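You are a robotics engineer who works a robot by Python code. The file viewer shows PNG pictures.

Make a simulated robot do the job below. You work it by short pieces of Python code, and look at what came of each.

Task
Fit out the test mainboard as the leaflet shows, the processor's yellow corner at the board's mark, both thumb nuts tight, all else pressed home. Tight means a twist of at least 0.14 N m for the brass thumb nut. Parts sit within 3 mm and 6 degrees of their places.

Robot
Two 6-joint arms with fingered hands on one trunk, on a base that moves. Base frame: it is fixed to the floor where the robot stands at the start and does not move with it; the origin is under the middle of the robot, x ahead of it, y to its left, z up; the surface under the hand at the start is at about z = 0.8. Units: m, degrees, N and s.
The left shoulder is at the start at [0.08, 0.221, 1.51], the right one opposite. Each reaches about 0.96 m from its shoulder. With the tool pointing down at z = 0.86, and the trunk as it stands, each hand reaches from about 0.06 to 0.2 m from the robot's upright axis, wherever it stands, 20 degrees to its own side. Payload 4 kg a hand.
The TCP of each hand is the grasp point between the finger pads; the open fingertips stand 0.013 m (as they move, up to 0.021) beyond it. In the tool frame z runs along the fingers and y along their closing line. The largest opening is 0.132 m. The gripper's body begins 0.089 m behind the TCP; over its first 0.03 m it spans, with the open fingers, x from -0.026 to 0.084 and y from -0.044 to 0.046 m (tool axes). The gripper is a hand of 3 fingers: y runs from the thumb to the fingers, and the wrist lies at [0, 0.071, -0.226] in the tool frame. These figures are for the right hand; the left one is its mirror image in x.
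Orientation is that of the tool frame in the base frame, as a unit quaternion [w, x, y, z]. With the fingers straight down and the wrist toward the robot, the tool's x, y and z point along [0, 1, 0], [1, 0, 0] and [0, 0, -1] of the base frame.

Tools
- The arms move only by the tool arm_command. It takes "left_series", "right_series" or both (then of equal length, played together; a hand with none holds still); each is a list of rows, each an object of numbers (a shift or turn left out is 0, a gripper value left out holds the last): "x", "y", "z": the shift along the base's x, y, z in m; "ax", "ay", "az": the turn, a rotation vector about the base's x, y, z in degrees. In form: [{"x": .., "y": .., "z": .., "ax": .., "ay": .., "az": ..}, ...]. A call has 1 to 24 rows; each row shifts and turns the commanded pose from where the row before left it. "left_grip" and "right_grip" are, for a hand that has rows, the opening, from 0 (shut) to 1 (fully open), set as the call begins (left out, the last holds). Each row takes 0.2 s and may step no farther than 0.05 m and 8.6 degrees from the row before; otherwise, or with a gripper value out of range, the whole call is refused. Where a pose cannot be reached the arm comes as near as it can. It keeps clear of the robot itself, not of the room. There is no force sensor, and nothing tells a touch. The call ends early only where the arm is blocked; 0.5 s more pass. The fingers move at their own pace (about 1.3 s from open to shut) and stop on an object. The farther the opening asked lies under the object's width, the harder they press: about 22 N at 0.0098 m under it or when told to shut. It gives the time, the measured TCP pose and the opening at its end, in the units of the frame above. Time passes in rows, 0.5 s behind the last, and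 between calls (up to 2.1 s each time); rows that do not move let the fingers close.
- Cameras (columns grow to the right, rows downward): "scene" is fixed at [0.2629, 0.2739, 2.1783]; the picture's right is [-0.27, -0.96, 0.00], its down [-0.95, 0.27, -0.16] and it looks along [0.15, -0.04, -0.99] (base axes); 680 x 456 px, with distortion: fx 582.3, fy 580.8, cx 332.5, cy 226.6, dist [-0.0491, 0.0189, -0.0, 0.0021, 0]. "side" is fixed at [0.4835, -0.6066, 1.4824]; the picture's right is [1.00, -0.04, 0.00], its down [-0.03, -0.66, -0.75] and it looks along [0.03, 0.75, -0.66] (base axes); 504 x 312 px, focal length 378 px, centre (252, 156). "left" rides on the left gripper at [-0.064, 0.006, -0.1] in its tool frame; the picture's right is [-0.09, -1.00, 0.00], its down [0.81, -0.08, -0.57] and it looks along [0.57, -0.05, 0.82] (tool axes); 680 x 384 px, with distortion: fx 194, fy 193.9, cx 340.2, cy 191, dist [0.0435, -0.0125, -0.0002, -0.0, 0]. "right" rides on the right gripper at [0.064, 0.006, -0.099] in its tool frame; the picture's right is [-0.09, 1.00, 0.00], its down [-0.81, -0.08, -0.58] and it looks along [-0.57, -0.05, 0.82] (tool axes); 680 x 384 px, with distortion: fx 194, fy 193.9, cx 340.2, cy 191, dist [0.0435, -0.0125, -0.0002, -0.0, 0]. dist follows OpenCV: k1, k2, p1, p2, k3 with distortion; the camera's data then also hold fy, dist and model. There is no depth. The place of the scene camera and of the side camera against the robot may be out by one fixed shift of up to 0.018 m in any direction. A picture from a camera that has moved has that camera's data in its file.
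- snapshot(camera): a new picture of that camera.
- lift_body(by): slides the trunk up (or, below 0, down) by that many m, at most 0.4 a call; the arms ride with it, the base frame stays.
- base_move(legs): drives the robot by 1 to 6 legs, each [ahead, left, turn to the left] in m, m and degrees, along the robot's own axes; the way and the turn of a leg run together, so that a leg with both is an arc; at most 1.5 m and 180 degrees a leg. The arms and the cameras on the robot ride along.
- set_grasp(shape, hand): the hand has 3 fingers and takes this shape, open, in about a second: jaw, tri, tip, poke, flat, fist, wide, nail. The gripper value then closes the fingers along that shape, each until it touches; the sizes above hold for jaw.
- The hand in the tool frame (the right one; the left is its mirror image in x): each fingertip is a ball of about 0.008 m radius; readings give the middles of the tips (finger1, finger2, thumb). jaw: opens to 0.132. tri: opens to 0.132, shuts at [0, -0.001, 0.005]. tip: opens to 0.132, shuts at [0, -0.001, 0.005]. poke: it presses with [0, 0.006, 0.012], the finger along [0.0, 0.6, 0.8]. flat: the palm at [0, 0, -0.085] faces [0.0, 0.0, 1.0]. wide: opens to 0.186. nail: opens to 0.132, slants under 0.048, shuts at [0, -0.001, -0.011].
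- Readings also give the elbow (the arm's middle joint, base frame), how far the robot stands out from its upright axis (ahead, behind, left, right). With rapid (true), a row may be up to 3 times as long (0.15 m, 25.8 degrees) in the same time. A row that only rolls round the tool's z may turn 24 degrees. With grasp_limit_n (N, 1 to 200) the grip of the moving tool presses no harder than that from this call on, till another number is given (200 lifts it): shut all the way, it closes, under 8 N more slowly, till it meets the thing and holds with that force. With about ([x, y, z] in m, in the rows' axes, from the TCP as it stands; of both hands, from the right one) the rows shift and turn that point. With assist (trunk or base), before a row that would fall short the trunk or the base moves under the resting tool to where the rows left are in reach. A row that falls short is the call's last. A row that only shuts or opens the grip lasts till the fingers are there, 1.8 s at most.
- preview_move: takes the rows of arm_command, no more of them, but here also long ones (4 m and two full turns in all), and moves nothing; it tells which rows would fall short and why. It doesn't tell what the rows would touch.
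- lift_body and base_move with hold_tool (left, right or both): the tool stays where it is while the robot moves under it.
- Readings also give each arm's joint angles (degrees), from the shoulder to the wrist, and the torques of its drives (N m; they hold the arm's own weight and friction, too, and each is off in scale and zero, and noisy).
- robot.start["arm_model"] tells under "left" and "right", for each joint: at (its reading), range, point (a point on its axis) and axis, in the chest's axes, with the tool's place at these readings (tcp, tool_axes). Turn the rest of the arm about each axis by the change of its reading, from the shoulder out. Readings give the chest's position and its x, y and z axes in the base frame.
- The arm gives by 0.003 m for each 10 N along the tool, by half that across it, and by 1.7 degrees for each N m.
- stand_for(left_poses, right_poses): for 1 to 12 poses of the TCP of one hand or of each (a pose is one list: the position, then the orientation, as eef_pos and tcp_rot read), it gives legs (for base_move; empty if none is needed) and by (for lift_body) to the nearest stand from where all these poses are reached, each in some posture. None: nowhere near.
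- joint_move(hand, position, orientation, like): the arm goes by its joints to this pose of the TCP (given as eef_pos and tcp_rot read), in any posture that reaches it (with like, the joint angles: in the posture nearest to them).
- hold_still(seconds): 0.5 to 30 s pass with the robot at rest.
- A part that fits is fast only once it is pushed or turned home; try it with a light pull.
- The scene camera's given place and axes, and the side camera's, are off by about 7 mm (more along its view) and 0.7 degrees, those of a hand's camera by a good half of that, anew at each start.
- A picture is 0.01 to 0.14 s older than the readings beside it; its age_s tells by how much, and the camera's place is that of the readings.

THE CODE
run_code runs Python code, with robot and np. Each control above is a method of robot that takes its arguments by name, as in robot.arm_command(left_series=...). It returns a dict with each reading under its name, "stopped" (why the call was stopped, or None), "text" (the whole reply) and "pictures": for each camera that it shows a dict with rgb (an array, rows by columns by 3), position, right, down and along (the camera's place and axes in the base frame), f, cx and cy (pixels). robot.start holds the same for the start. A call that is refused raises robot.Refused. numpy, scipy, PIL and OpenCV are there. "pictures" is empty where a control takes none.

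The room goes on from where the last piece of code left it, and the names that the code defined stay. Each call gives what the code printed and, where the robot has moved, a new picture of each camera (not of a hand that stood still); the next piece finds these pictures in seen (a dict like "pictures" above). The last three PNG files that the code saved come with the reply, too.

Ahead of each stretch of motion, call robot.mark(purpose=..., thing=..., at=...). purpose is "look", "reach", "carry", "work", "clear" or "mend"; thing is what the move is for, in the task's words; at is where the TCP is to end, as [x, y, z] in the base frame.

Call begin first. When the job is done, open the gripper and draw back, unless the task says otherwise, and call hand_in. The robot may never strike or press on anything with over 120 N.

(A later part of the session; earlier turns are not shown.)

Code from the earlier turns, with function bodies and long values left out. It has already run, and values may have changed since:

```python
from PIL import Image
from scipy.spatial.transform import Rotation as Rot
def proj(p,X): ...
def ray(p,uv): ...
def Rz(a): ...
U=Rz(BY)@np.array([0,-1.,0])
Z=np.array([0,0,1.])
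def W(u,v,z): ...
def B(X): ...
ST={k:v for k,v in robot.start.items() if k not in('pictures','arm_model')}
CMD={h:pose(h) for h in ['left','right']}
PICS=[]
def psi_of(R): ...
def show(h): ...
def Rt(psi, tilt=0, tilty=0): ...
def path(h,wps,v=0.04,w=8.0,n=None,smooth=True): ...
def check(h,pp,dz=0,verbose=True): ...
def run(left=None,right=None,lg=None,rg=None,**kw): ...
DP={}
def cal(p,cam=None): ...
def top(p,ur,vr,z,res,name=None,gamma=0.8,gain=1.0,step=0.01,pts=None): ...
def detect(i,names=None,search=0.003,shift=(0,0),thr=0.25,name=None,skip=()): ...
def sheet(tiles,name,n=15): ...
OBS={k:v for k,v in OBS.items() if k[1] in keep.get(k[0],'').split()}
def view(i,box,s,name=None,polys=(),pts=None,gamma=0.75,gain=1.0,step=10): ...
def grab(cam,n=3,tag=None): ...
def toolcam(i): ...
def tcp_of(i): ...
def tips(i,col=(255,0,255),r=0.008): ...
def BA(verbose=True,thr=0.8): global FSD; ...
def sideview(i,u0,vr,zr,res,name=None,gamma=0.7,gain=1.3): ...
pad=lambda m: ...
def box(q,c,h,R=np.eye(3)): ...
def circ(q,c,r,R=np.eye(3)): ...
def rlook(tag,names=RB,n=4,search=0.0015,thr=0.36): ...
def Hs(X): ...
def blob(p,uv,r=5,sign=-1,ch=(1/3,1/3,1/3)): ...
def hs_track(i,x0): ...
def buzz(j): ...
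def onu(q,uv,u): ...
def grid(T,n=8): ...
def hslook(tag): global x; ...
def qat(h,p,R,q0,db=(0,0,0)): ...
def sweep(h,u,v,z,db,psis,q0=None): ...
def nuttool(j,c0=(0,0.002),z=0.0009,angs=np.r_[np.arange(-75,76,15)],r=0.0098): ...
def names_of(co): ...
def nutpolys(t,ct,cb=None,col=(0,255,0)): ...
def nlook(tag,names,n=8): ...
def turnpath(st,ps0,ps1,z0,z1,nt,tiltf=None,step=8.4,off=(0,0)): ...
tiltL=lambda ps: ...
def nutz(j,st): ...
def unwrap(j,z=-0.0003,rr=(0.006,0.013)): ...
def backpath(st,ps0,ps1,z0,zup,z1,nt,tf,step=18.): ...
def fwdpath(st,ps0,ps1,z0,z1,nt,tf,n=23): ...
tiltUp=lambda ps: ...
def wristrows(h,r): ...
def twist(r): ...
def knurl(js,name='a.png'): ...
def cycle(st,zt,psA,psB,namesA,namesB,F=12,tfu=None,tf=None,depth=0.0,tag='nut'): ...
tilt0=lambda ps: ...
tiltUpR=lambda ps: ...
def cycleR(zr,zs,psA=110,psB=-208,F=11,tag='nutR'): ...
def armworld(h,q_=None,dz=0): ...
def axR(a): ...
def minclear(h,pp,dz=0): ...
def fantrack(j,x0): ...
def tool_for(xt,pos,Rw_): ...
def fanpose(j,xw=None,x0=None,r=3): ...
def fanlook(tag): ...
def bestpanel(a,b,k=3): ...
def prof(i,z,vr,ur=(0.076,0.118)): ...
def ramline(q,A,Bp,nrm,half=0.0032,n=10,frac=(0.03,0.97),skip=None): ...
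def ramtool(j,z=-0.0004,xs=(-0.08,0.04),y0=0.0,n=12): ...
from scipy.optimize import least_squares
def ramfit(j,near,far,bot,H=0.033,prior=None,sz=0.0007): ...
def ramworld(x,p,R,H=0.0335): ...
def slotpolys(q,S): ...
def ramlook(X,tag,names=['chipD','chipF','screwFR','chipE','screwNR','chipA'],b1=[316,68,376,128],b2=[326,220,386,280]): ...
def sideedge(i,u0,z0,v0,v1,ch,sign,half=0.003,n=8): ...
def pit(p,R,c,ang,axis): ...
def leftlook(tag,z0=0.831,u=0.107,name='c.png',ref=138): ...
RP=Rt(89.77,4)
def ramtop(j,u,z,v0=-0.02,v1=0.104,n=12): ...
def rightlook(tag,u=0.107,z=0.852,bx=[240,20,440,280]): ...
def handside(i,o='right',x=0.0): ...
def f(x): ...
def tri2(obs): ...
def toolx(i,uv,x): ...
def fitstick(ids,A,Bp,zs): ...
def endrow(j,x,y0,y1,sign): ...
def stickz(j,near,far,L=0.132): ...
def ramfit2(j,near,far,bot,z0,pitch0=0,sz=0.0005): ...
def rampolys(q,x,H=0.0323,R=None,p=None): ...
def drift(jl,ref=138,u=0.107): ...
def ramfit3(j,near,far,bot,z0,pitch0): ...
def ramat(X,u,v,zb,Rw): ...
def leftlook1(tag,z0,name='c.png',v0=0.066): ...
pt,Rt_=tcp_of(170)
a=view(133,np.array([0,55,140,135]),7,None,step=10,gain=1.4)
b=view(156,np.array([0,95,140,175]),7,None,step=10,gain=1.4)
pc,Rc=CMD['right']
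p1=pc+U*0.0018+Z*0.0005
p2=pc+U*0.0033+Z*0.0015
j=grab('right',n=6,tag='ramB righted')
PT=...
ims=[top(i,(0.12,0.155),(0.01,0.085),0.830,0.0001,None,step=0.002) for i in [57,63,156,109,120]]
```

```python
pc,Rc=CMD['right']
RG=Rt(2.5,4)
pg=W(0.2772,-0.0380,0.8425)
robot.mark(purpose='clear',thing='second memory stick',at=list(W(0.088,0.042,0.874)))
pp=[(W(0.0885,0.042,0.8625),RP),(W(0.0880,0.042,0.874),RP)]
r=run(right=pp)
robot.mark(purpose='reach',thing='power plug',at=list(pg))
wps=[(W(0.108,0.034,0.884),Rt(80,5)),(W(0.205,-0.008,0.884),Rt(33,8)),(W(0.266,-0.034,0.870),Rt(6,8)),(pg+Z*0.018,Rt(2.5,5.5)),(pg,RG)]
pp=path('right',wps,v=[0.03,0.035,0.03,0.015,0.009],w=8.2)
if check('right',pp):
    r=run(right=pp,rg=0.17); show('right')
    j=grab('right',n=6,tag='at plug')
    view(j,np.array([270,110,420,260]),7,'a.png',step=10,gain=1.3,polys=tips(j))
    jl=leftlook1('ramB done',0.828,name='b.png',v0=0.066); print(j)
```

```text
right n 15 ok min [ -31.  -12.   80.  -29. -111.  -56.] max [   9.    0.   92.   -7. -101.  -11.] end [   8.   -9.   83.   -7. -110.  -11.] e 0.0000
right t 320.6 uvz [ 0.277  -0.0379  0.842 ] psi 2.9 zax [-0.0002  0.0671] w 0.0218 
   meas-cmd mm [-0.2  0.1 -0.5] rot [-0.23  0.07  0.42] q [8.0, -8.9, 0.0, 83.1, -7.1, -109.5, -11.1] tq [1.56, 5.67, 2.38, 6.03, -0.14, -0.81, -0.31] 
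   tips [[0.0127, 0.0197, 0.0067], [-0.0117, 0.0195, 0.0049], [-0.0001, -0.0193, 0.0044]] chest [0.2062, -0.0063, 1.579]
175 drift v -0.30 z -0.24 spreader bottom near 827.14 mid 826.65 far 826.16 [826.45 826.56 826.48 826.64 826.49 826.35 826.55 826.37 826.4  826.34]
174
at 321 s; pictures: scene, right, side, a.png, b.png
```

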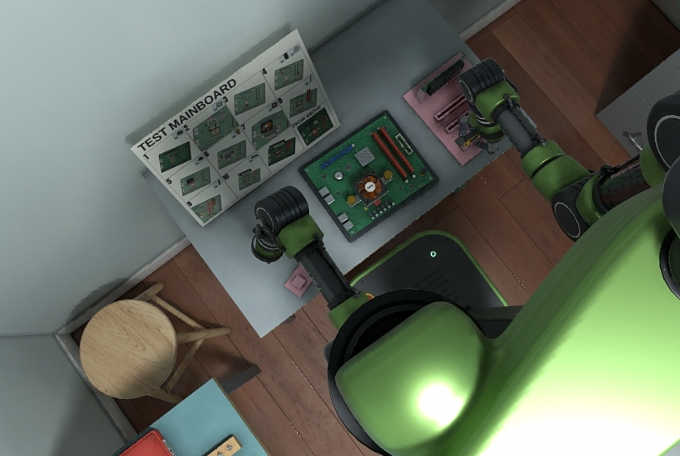

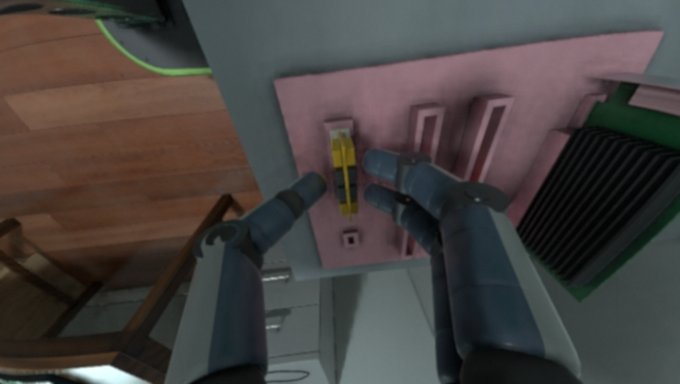

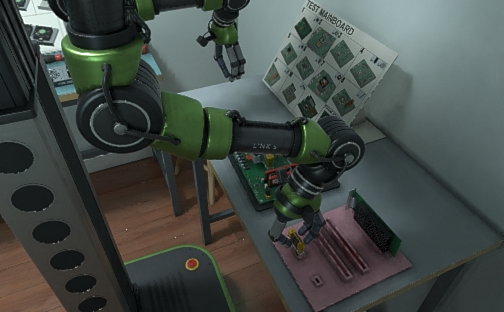

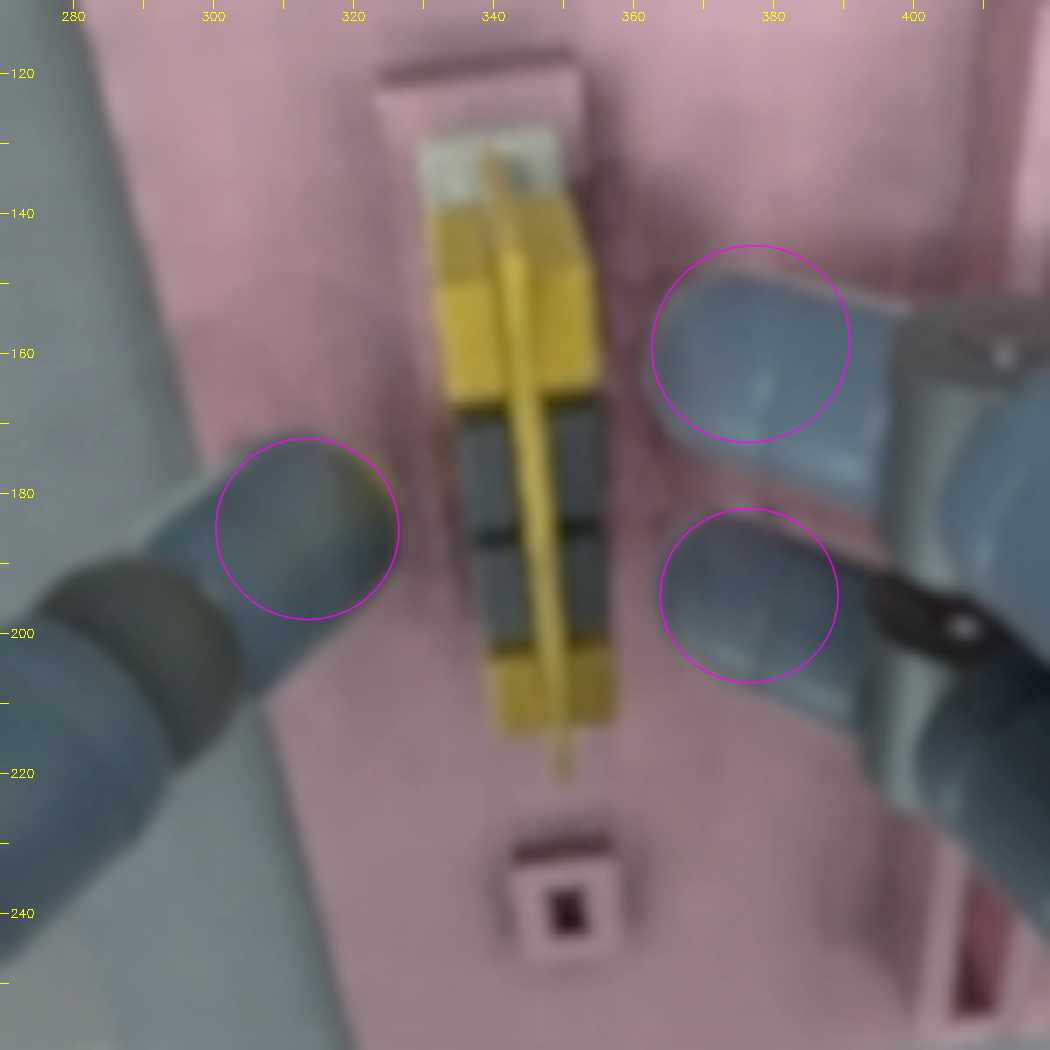

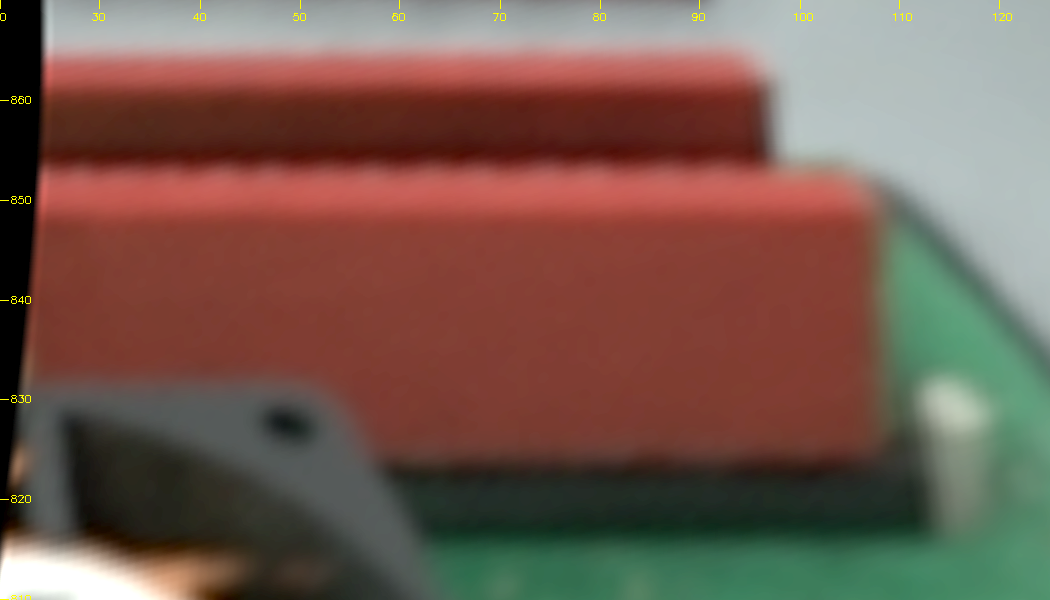

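```python
for i in [175]:
    for nm,u0,z0,v0,v1,ch,sg in [('B front top',0.083,0.8505,0.03,0.102,[1,1,1],1),('B back top',0.0892,0.851,0.03,0.094,[1,1,1],-1),('A front top',0.105,0.8505,0.03,0.10,[1,1,1],1),('A back top',0.1112,0.851,0.03,0.10,[1,-0.5,-0.5],-1)]:
        e=sideedge(i,u0,z0,v0,v1,ch,sg,half=0.002,n=14); k=np.polyfit(e[:,1],e[:,2],1); print(nm,np.round(e[:,2],2),np.round(np.polyval(k,[-24,42.5,109]),2))
for nm,u0,z0,v0,v1,ch,sg in [('A front top',0.105,0.8505,0.035,0.10,[1,1,1],1)]:
    e=sideedge(159,u0,z0,v0,v1,ch,sg,half=0.002,n=14); k=np.polyfit(e[:,1],e[:,2],1); print(nm,np.round(e[:,2],2),np.round(np.polyval(k,[-24,42.5,109]),2))
js=grab('side',n=12,tag='rams done'); view(js,np.array([250,145,340,205]),14,'a.png',step=10,gain=1.4)
a=view(172,np.array([270,20,360,80]),10,None,step=10,gain=1.8); b=view(168,np.array([270,20,360,80]),10,None,step=10,gain=1.8)
Image.fromarray(np.hstack([a,b])).save('b.png')
```

```text
B front top [850.24 850.33 850.49 850.48 850.46 850.46 850.49 850.45 850.51 850.5  850.6  850.58 850.49 850.57] [850.19 850.4  850.61]
B back top [850.84 850.9  850.86 850.96 850.96 850.94 850.98 851.03 851.03 851.04 851.15 851.05 851.1  851.11] [850.63 850.91 851.2 ]
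A front top [850.09 850.24 850.14 850.21 850.28 850.28 850.26 850.4  850.33 850.29 850.36 850.41 850.43 850.52] [849.88 850.2  850.51]
A back top [849.9  850.2  850.23 850.23 850.27 850.32 850.33 850.35 850.4  850.45 850.47 850.51 850.52 850.57] [849.7  850.18 850.66]
A front top [850.35 850.33 850.46 850.49 850.4  850.38 850.5  850.38 850.39 850.28 850.32 850.47 850.51 850.58] [850.29 850.38 850.47]
at 321 s; pictures: a.png, b.png
```

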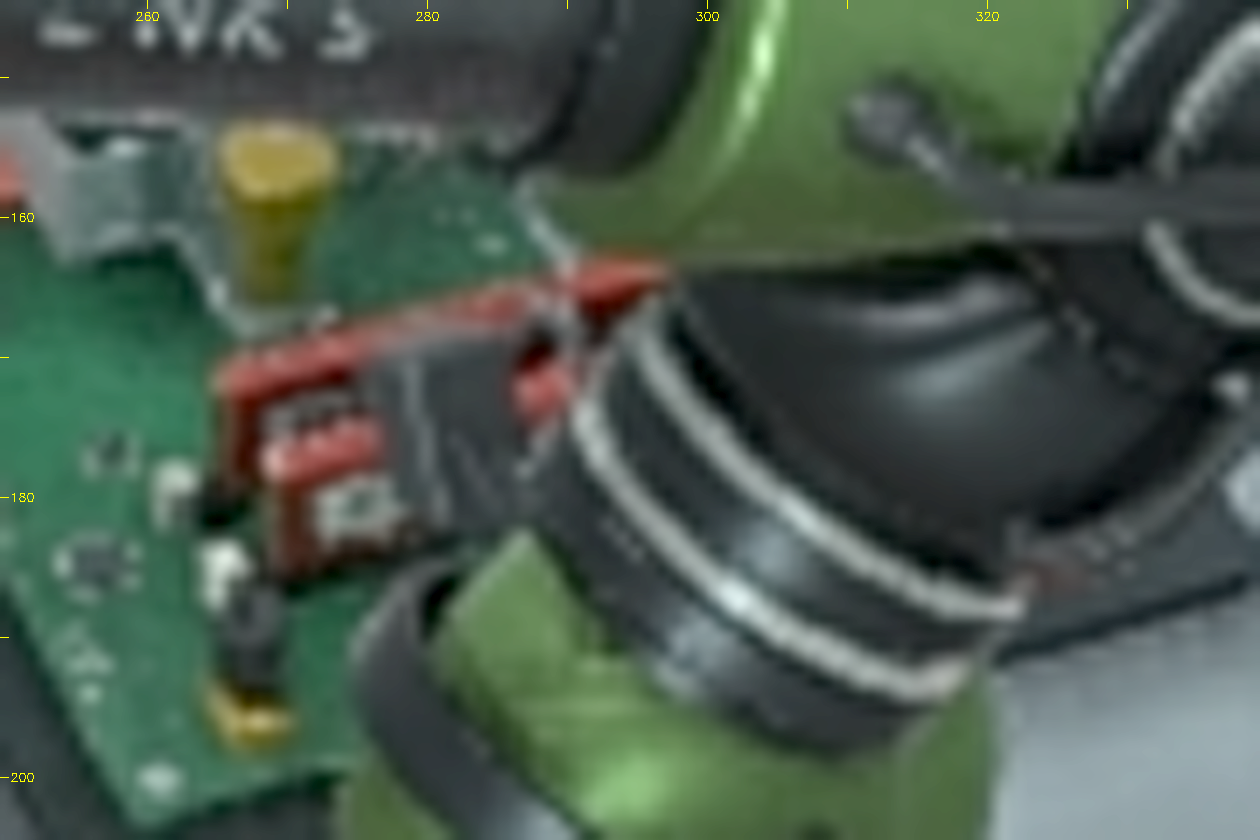

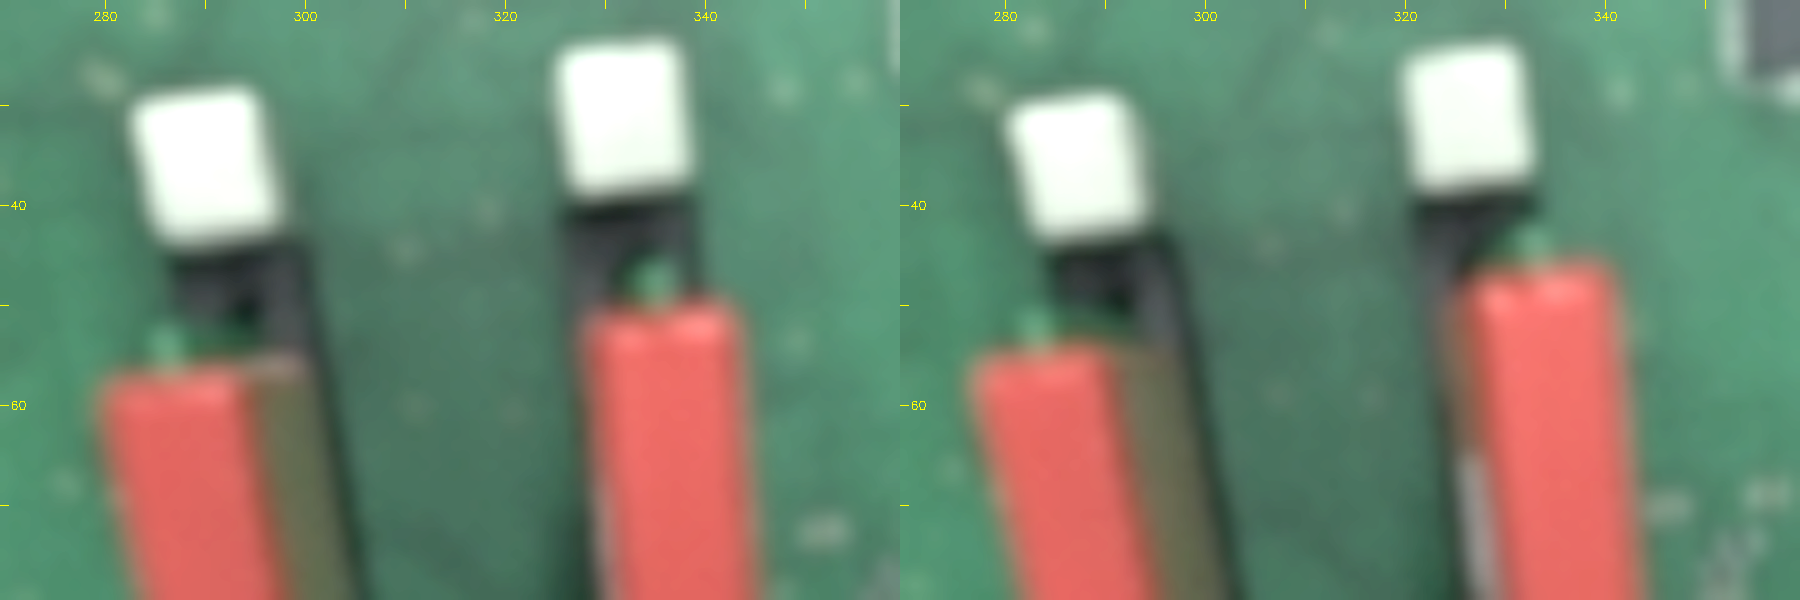

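```python
PM={'pn':[0.026,0,0],'pf':[-0.026,0,0],'pb':[0.026,0,0.0245],'bnl':[0.023,-0.00585,0.0023],'bnr':[0.023,0.00585,0.0023],'bfl':[-0.023,-0.00585,0.0023],'bfr':[-0.023,0.00585,0.0023],'bbl':[0.023,-0.00585,0.0205],'bbr':[0.023,0.00585,0.0205]}
def plugfit(j,obs,prior=None,sig=None):
    q=toolcam(j); M=np.array([PM[k] for k in obs]); uv=np.array(list(obs.values()),float)
    x0=np.r_[0,0,-0.003,0.07,0,0] if prior is None else prior
    def f(x):
        e=(proj(q,M@Rot.from_rotvec(x[3:]).as_matrix().T+x[:3])-uv).ravel()/0.4
        return e if sig is None else np.r_[e,(x-x0)/sig]
    s=least_squares(f,x0); print('plug in tool mm',np.round(s.x[:3]*1e3,2),'deg',np.round(np.degrees(s.x[3:]),2),'res',np.round(s.fun*0.4,1)); return s.x
def plugpolys(q,x,R=None,p=None):
    Rm=Rot.from_rotvec(x[3:]).as_matrix(); c=x[:3]
    if R is not None: Rm=R@Rm; c=p+R@c
    b=lambda z0,z1,hx,hy,col:(box(q,c+Rm@np.array([0,0,(z0+z1)/2]),[hx,hy,(z1-z0)/2],Rm),col)
    return [b(0,0.0245,0.026,0.0008,(255,0,0)),b(0.0023,0.0205,0.023,0.00585,(0,255,255)),b(0.0245,0.029,0.026,0.00635,(0,0,255)),b(0.029,0.0395,0.0245,0.0043,(0,255,0))]
XP=plugfit(174,{'pn':(342.7,145.8),'pf':(350.2,220.9),'pb':(339.4,131.2),'bnl':(331.5,150.2),'bnr':(353.8,147.3),'bfl':(340.7,215),'bfr':(357.7,212.6),'bbl':(330.3,140),'bbr':(350.5,137.6)})
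a=view(174,np.array([310,112,380,232]),9,None,step=10,gain=1.3,polys=plugpolys(toolcam(174),XP)); b=view(174,np.array([310,112,380,232]),9,None,step=10,gain=1.3)
Image.fromarray(np.hstack([a,b])).save('a.png')
pt,Rt_=tcp_of(174); print(B(pt+Rt_@XP[:3])*1e3)
```

```text
plug in tool mm [-0.52  1.15 -0.5 ] deg [ 4.17 -1.53 -0.09] res [-0.1 -0.5 -0.2 -0.9 -0.   0.3  0.5  0.3 -0.3  0.5 -0.1  0.5  0.3  0.7  0.6 -0.5 -0.7 -0.5]
[277.2395 -36.4382 842.07  ]
at 321 s; pictures: a.png
```

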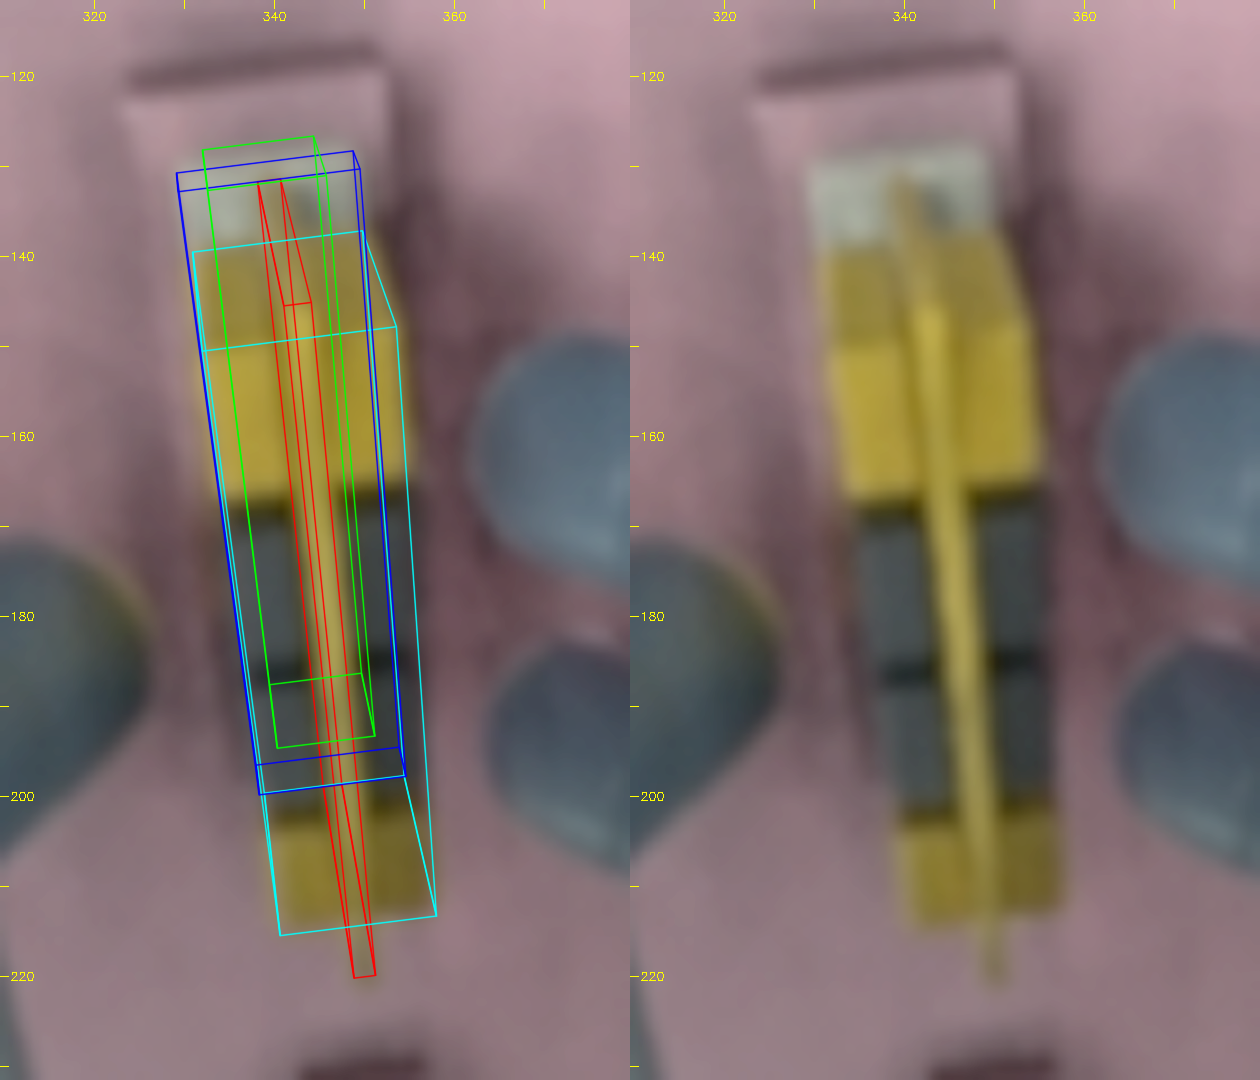

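```python
def plugpts(d):
    Lp,Hp,Lb,Tb,z1,z2,Tw,Lw,z3=d
    return {'pn':[Lp,0,0],'pf':[-Lp,0,0],'pb':[Lp,0,Hp],'bnl':[Lb,-Tb,z1],'bnr':[Lb,Tb,z1],'bfl':[-Lb,-Tb,z1],'bfr':[-Lb,Tb,z1],'bbl':[Lb,-Tb,z2],'bbr':[Lb,Tb,z2],'bbfr':[-Lb,Tb,z2],
            'wnr':[Lw,Tw,Hp],'wnl':[Lw,-Tw,Hp],'wfr':[-Lw,Tw,Hp],'xnr':[Lw,Tw,z3],'xnl':[Lw,-Tw,z3],'xfr':[-Lw,Tw,z3]}
PO={174:{'pn':(342.7,145.8),'pf':(350.2,220.9),'pb':(339.4,131.2),'bnl':(331.5,150.2),'bnr':(353.8,147.3),'bfl':(340.7,215),'bfr':(357.7,212.6),'bbl':(330.3,140),'bbr':(350.5,137.6),'xnl':(329.3,130),'xnr':(348.9,127.6)},
127:{'pn':(206.5,125),'pb':(229.5,112.5),'bnr':(225.5,125.5),'bbr':(240.5,119),'bnl':(201.5,132.5),'wfr':(271,191.5),'xnl':(218,112.5),'xnr':(244.5,109)},
132:{'pn':(237,109),'pf':(267,187.5),'pb':(251,102),'bfr':(274,179.5),'bbfr':(279,167),'bnl':(231,115),'bnr':(250,111),'bbr':(259,106),'wfr':(280.5,169),'xnl':(240.5,101),'xnr':(260.5,98)},
158:{'pn':(80.5,93),'pf':(166.5,202),'pb':(132.5,85.3),'bnr':(110,97.5),'bbr':(142,92),'bfr':(176.5,193.5),'bbfr':(196,175.5),'wnr':(146.5,83),'wfr':(201.5,177.5),'xnr':(153.5,82.5),'xfr':(207,173.5)},
161:{'pn':(140.5,83.3),'pf':(198,176),'pb':(172,79),'bnr':(158.5,88),'bbr':(181,84.3),'bfr':(204,168.5),'bbfr':(218.5,156),'wnr':(183,77.7),'wfr':(222,158),'xnr':(187.5,77.3)},
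133:{'pn':(50,99.5),'pb':(92,91.5),'bnr':(57,111.5),'bbr':(89.5,103.5),'bnl':(39,86.5),'bbl':(72,82),'wnr':(100.5,102),'wnl':(84.5,79.5),'xnl':(91.5,79),'xnr':(107.5,100)},
156:{'pn':(61.5,142),'pb':(103.5,128.5),'bbr':(101,140),'bnl':(52,130.5),'bbl':(84,121),'wnr':(111,138.5),'wnl':(96.5,117),'xnl':(103,116.3),'xnr':(118,136)}}
ids=list(PO); Q0={i:cal(i) for i in ids}
d0=np.array([26,24.5,23,5.85,2.3,20.5,6.35,26,29])*1e-3
def f(x):
    c=W(*x[:3]); Rw=Rt(np.degrees(x[3]),0); P=plugpts(x[4:13]); r=[]
    for n,i in enumerate(ids):
        dp=x[13+6*n:19+6*n]; q=dict(Q0[i]); Q=Rot.from_rotvec(dp[3:]).as_matrix()
        q['position']=q['position']+dp[:3]
        for k in('right','down','along'): q[k]=Q@q[k]
        M=np.array([P[k] for k in PO[i]])
        r+=list((proj(q,M@Rw.T+c)-np.array(list(PO[i].values()))).ravel()/0.6); r+=list(dp[:3]/0.0007)+list(dp[3:]/np.radians(0.2))
    return np.array(r)
s=least_squares(f,np.r_[0.277,-0.037,0.844,0.05,d0,np.zeros(6*len(ids))],loss='soft_l1',x_scale=1e-3)
print('centre',s.x[:3]*1e3,'yaw',np.degrees(s.x[3]),'dims',np.round(s.x[4:13]*1e3,2),'rms',np.sqrt(np.mean(s.fun**2)))
print(np.round(s.x[13:].reshape(-1,6)*1e3,1))
PD=s.x[4:13].copy(); PM=plugpts(PD)
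XP=plugfit(174,PO[174],prior=np.r_[0,0,-0.002,np.radians(4),0,0],sig=np.r_[1,1,1,1,np.radians(0.3),1])
```

```text
centre [276.3774 -37.252  845.3016] yaw 2.7329530671109508 dims [25.82 24.25 22.76  5.84  2.61 20.2   6.18 25.74 29.15] rms 1.2417613208730045
[[-0.4 -0.3  1.   0.5  0.8 -1.9]
 [ 0.2  0.7  0.2  4.6 -0.5 -0.3]
 [ 0.4 -0.3  0.7 -1.2 -2.5  0.1]
 [-0.4 -0.1  0.   2.6  2.9  0.2]
 [ 0.1 -0.2 -0.5  1.2  0.1  0.6]
 [-0.1  0.1 -0.6  1.4  1.5  0.6]
 [ 0.2  0.1 -0.5 -0.3  3.4  1.3]]
plug in tool mm [ 0.27  1.19 -2.16] deg [ 3.97 -0.46 -0.11] res [-0.1 -0.1 -0.1 -0.7  0.1 -0.2  0.3  0.6 -0.1  0.8 -0.2  0.2  0.3  0.4  0.5 -0.6 -0.4 -0.6 -0.1 -0.  -0.2 -0.1  0.   0.  -0.  -0.  -0.6 -0. ]
at 321 s; pictures: none, as the robot has not moved
```

```python
pc,Rc=CMD['right']
p1=pc+Rc[:,1]*0.0010-Z*0.0004
r=run(right=[(p1,Rc),(p1,Rc)],rg=0.0,grasp_limit_n=18); show('right')
j=grab('right',n=4,tag='plug gripped')
robot.mark(purpose='carry',thing='power plug',at=list(W(0.135,0.0473,0.862)))
pp=path('right',[(p1+Z*0.012,Rc),(p1+Z*0.022,Rc)],v=[0.006,0.010])
if ST['right_width']>0.006 and check('right',pp):
    r=run(right=pp); show('right')
    j2=grab('right',n=8,tag='plug lifted')
    a=view(j,np.array([310,112,380,232]),9,None,step=10,gain=1.3); b=view(j2,np.array([310,112,380,232]),9,None,step=10,gain=1.3)
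    Image.fromarray(np.hstack([a,b])).save('a.png'); print(j,j2)
```

```text
right t 321.5 uvz [ 0.2773 -0.037   0.8403] psi 3.0 zax [0.0009 0.0656] w 0.0056 
   meas-cmd mm [ 0.1  0.  -1.9] rot [-0.33  0.13  0.52] q [8.0, -8.7, 0.0, 82.8, -7.1, -109.4, -11.1] tq [1.9, 6.3, 2.49, 6.32, -0.13, -0.78, -0.2] 
   tips [[0.0121, 0.0115, 0.0062], [-0.0123, 0.0104, 0.0051], [0.0001, -0.0136, 0.0035]] chest [0.206, -0.0063, 1.5789]
at 322 s; pictures: scene, right, side
```

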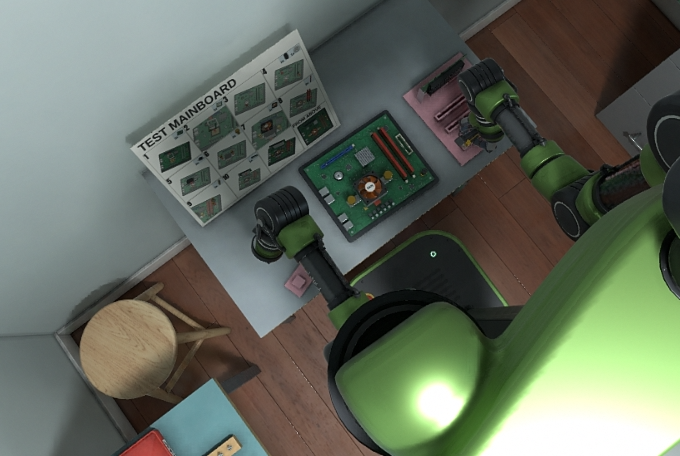

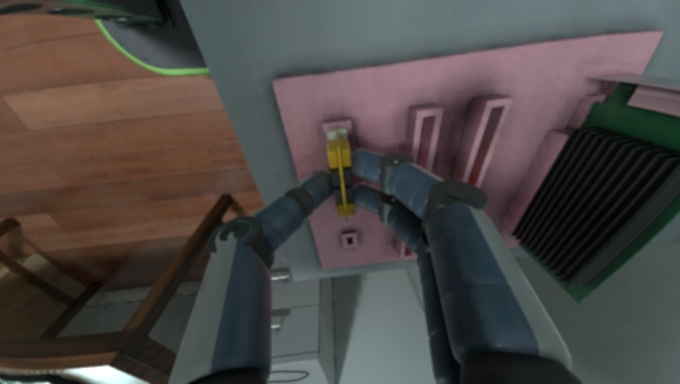

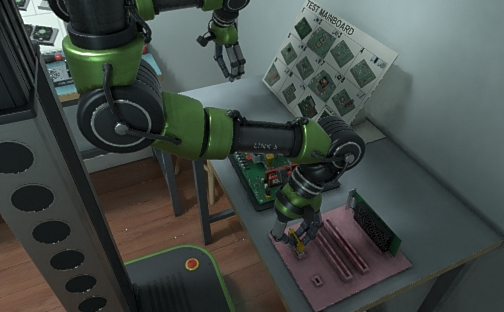

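```python
j=grab('right',n=8,tag='plug gripped')
a=view(174,np.array([305,112,385,232]),9,None,step=10,gain=1.3); b=view(j,np.array([305,112,385,232]),9,None,step=10,gain=1.3,polys=tips(j))
Image.fromarray(np.hstack([a,b])).save('a.png'); print(j)
```

```text
178
at 322 s; pictures: a.png
```

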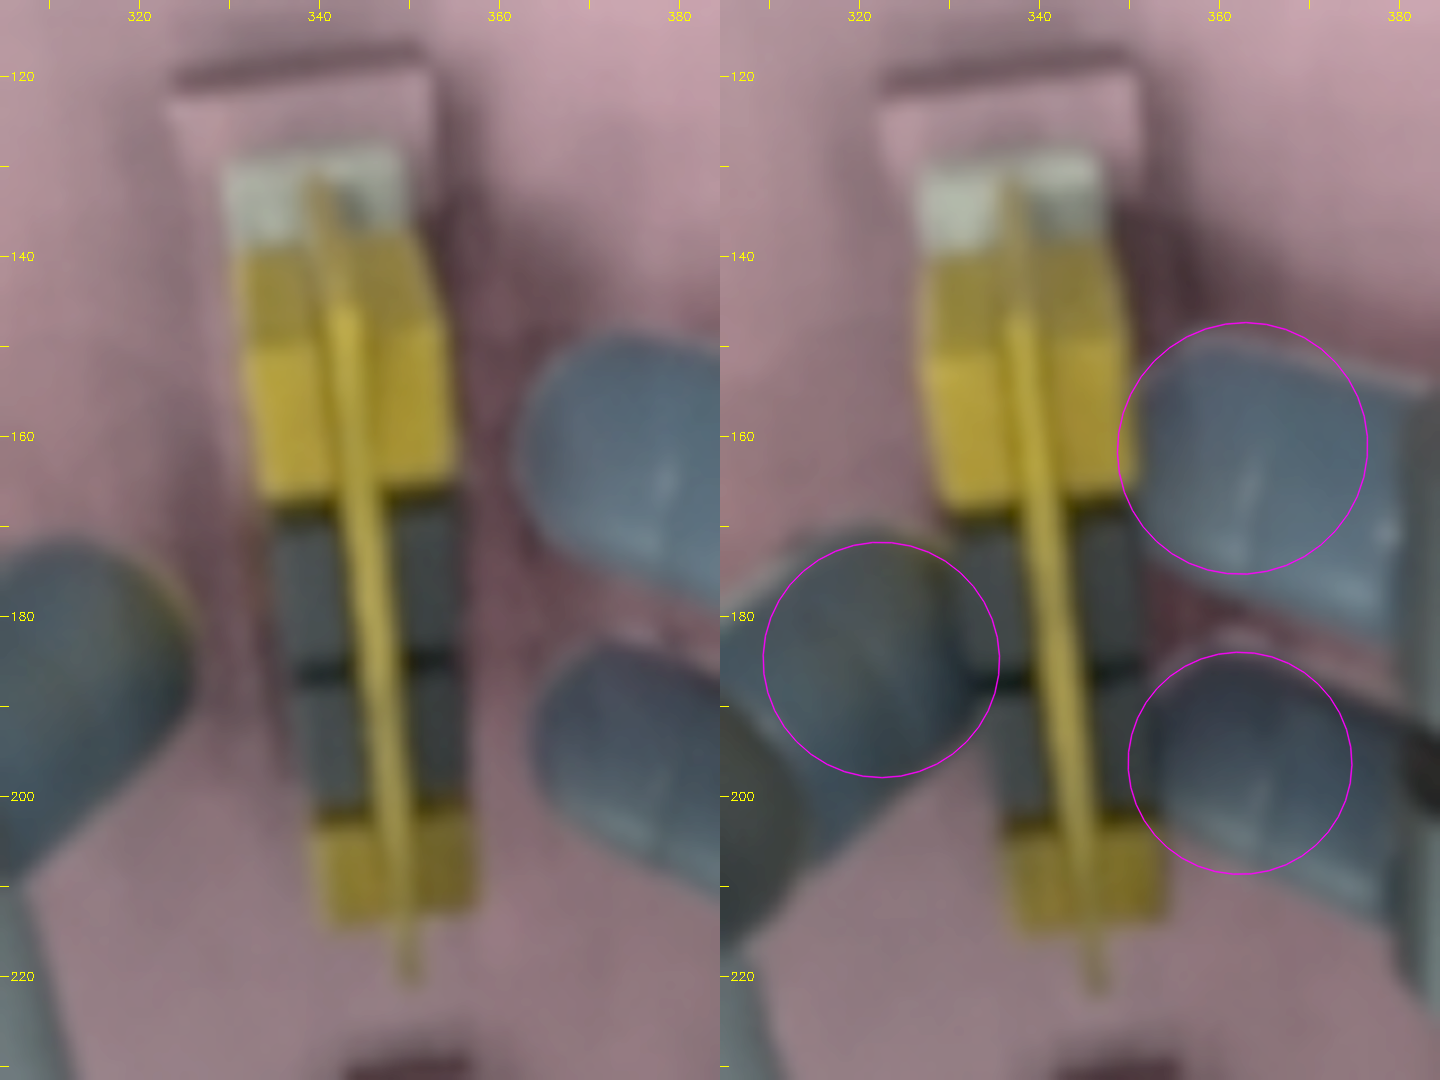

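```python
p1,Rc=CMD['right']
pp=path('right',[(p1+Z*0.012,Rc),(p1+Z*0.021,Rc)],v=[0.006,0.010]); check('right',pp)
r=run(right=pp); show('right')
j2=grab('right',n=8,tag='plug lifted')
a=view(j2,np.array([315,115,365,165]),18,None,step=5,gain=1.3); b=view(j2,np.array([320,180,370,230]),18,None,step=5,gain=1.3)
Image.fromarray(np.hstack([a,b])).save('a.png'); print(j2)
```

```text
right n 4 ok min [   8.  -10.   84.   -7. -114.  -12.] max [   8.   -9.   88.   -7. -110.  -11.] end [   8.  -10.   88.   -7. -114.  -12.] e 0.0000
right t 322.8 uvz [ 0.2776 -0.0367  0.8629] psi 3.0 zax [0.0009 0.0656] w 0.0075 
   meas-cmd mm [ 0.4  0.3 -0.3] rot [-0.33  0.13  0.52] q [8.0, -9.9, 0.0, 87.7, -7.3, -113.1, -11.6] tq [1.45, 6.49, 1.52, 6.97, 0.0, -0.92, -0.21] 
   tips [[0.0119, 0.0113, 0.0052], [-0.0123, 0.0104, 0.0051], [0.0006, -0.0129, 0.0029]] chest [0.206, -0.0063, 1.5789]
179
at 323 s; pictures: scene, right, side, a.png
```

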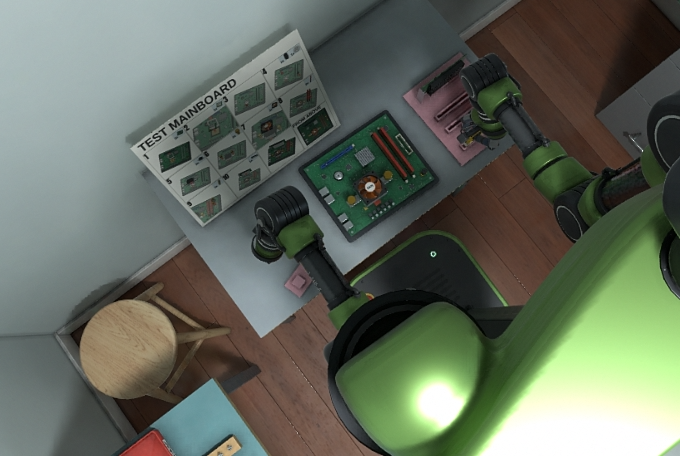

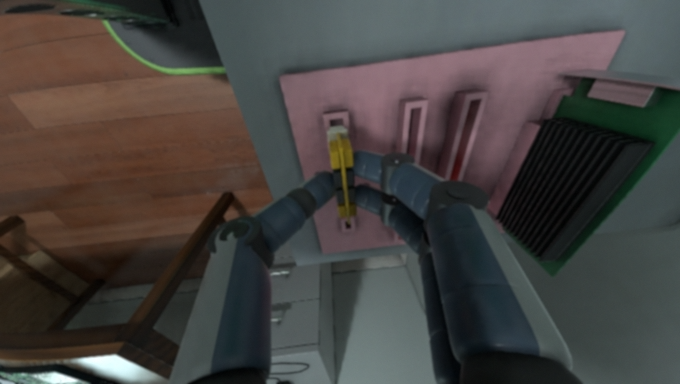

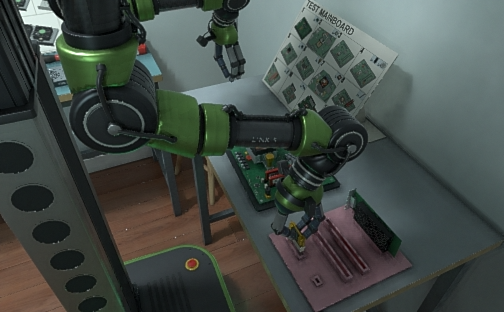

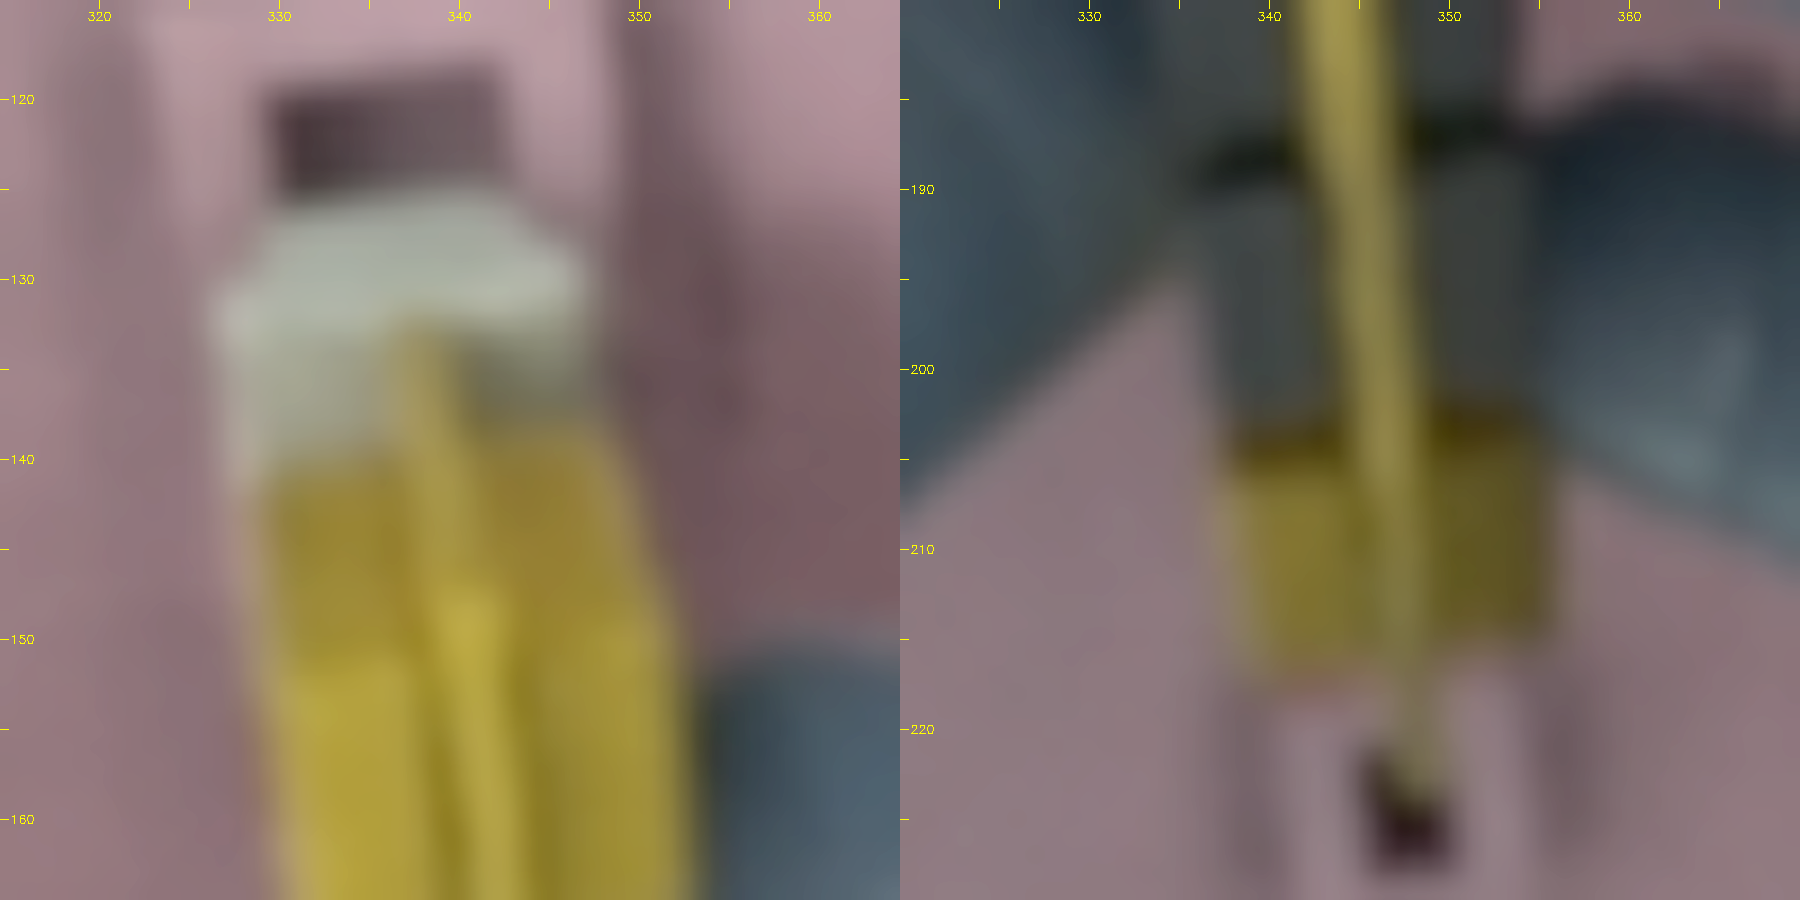

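```python
obs={'pn':(340.5,147.3),'pf':(348.3,223.6),'pb':(337.6,132.3),'bnl':(329.6,151.8),'bnr':(352,149),'bfl':(339,217.6),'bfr':(356,214.9),'bbl':(328.3,141.3),'bbr':(348.5,138.3),'xnl':(326.4,130.6),'xnr':(346.5,127.8)}
XP=plugfit(179,obs,prior=np.r_[0,0,-0.003,np.radians(4),0,0],sig=np.r_[1,1,1,1,np.radians(1),1])
q=toolcam(179); Rm=Rot.from_rotvec(XP[3:]).as_matrix()
for H in (0.038,0.040,0.042):
    out=[]
    for uv in [(329.2,126.3),(342.3,124.3)]:
        o=Rm.T@(q['position']-XP[:3]); d=Rm.T@ray(q,np.array(uv)); out.append(np.round((o+d*(H-o[2])/d[2])*1e3,1))
    print(out)
RS=Rt(90-0.2,0)
HP=0.040
def plugat(X,u,v,zb,Rw=None):
    Rw=RS if Rw is None else Rw
    return tool_for(X,W(u,v,zb)-Rw[:,2]*HP,Rw)
pf,Rf=plugat(XP,0.135,0.0473,0.838); print(B(pf)*1e3,psi_of(Rf))
wps=[(W(0.268,-0.031,0.876),Rt(7,8)),(W(0.225,-0.005,0.888),Rt(35,8)),(W(0.160,0.036,0.889),Rt(76,5)),(pf+Z*0.008,Rf),(pf,Rf)]
pp=path('right',wps,v=[0.015,0.028,0.03,0.02,0.008],w=8.2)
check('right',pp)
for p,R in pp:
    Rm=R@Rot.from_rotvec(XP[3:]).as_matrix(); c=p+R@XP[:3]
    print(np.round(B(c+Rm@[0.026,0,HP])*1e3),np.round(B(c+Rm@[-0.026,0,HP])*1e3))
```

```text
plug in tool mm [ 0.81  0.13 -5.  ] deg [ 4.78 -0.57  0.15] res [ 0.1 -0.3  0.1 -0.7 -0.4 -0.4 -0.1  0.4  0.   0.4 -0.4  0.2  0.5  0.6  0.1 -0.8 -0.4 -0.3  0.4  0.3  0.1  0.6  0.   0.  -0.   0.  -0.2  0. ]
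[array([25.8, -4.3, 38. ]), array([26. ,  4.4, 38. ])]
[array([25.2, -4.3, 40. ]), array([25.5,  4.5, 40. ])]
[array([24.7, -4.3, 42. ]), array([24.9,  4.6, 42. ])]
[134.7108  48.0635 873.0001] 89.92381169713678
right n 14 ok min [ -24.  -12.   81.  -32. -113.  -65.] max [  7.  -1.  93.  -7. -95. -13.] end [-24.  -1.  81. -32. -95. -64.] e 0.0000
[247. -36. 833.] [299. -32. 834.]
[238. -31. 842.] [289. -23. 842.]
[227. -28. 845.] [276. -13. 846.]
[216. -24. 848.] [263.  -2. 849.]
[206. -20. 852.] [249.   8. 852.]
[196. -16. 853.] [235.  18. 853.]
[186. -11. 853.] [221.  28. 854.]
[177.  -6. 853.] [206.  37. 854.]
[168.   0. 853.] [191.  47. 854.]
[159.   6. 854.] [176.  55. 854.]
[150.  12. 852.] [160.  63. 853.]
[139.  18. 848.] [143.  70. 848.]
[135.  21. 842.] [135.  73. 842.]
[135.  21. 838.] [135.  73. 838.]
at 323 s; pictures: none, as the robot has not moved
```

```python
r=run(right=pp); show('right')
SOCK=np.array([0.135,0.0473,0.830])
def pluglook(X,tag,names=['chipD','chipF','screwNR','screwFR','chipE','chipA'],bx=[312,105,372,165]):
    j=grab('right',n=6,tag=tag); T=detect(j,names,search=0.002,thr=0.33); sheet(T,'c.png')
    BA(False); pt,Rt_=tcp_of(j); print(j,'tcp',B(pt)*1e3,psi_of(Rt_),'cmd',B(CMD['right'][0])*1e3)
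    Rm=Rt_@Rot.from_rotvec(X[3:]).as_matrix(); c=pt+Rt_@X[:3]
    print('top',np.round(B(c)*1e3,2),'near bot',np.round(B(c+Rm@[0.025,0,HP])*1e3,2),'far bot',np.round(B(c+Rm@[-0.025,0,HP])*1e3,2))
    q=cal(j); qt=toolcam(j); Rm=Rot.from_rotvec(X[3:]).as_matrix()
    b=lambda z0,z1,hx,hy,col:(box(qt,X[:3]+Rm@np.array([0,0,(z0+z1)/2]),[hx,hy,(z1-z0)/2],Rm),col)
    P=[b(0,0.02425,0.0258,0.0008,(255,0,0)),b(HP,HP,0.025,0.0043,(0,255,255)),(box(q,W(*SOCK),[0.02485,0.0046,0],RS),(0,255,0)),(box(q,W(*SOCK),[0.02755,0.00725,0],RS),(0,255,0))]
    a=view(j,np.array(bx),14,None,step=5,gain=1.3,polys=P); b=view(j,np.array(bx),14,None,step=5,gain=1.3)
    Image.fromarray(np.hstack([a,b])).save('a.png')
    return j,pt,Rt_
j,pt,Rt_=pluglook(XP,'plug hover')
def leftplug(tag,name='b.png',u=0.129):
    jl=grab('left',n=8,tag=tag); DP[jl]=DP[138].copy()
    for k in ['position','right','down','along']: PICS[jl][k]=np.array(PICS[138][k]).copy()
    print(jl,'drift',drift(jl)); sideview(jl,u,(0.02,0.1),(0.825,0.895),0.0001,name,gain=1.4); return jl
jl=leftplug('plug hover')
```

```text
right t 326.1 uvz [0.1353 0.0496 0.8729] psi 90.1 zax [-0.0838 -0.0039] w 0.0076 
   meas-cmd mm [ 0.6  1.5 -0.1] rot [ 0.14 -0.32  0.12] q [-24.4, -1.3, 0.0, 81.0, -31.8, -95.0, -64.3] tq [1.74, 10.31, 2.36, 7.11, -0.51, -0.43, -0.16] 
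   tips [[0.0119, 0.0113, 0.0052], [-0.0123, 0.0104, 0.0051], [0.0006, -0.0132, 0.0045]] chest [0.2062, -0.0059, 1.579]
180 right screwFR(0.4,1.1|0.01) chipE!(-3.9,-1.3|0.37) chipA(0.0,1.3|0.12)
180 tcp [134.6606  48.4392 873.0961] 90.10437726243282 cmd [134.7108  48.0635 873.0001]
top [134.95  47.65 878.09] near bot [134.93  22.86 837.96] far bot [134.96  72.86 838.23]
181 drift (np.float32(-0.101270534), np.float32(-0.10958991))
at 326 s; pictures: scene, right, side, c.png, a.png, b.png
```

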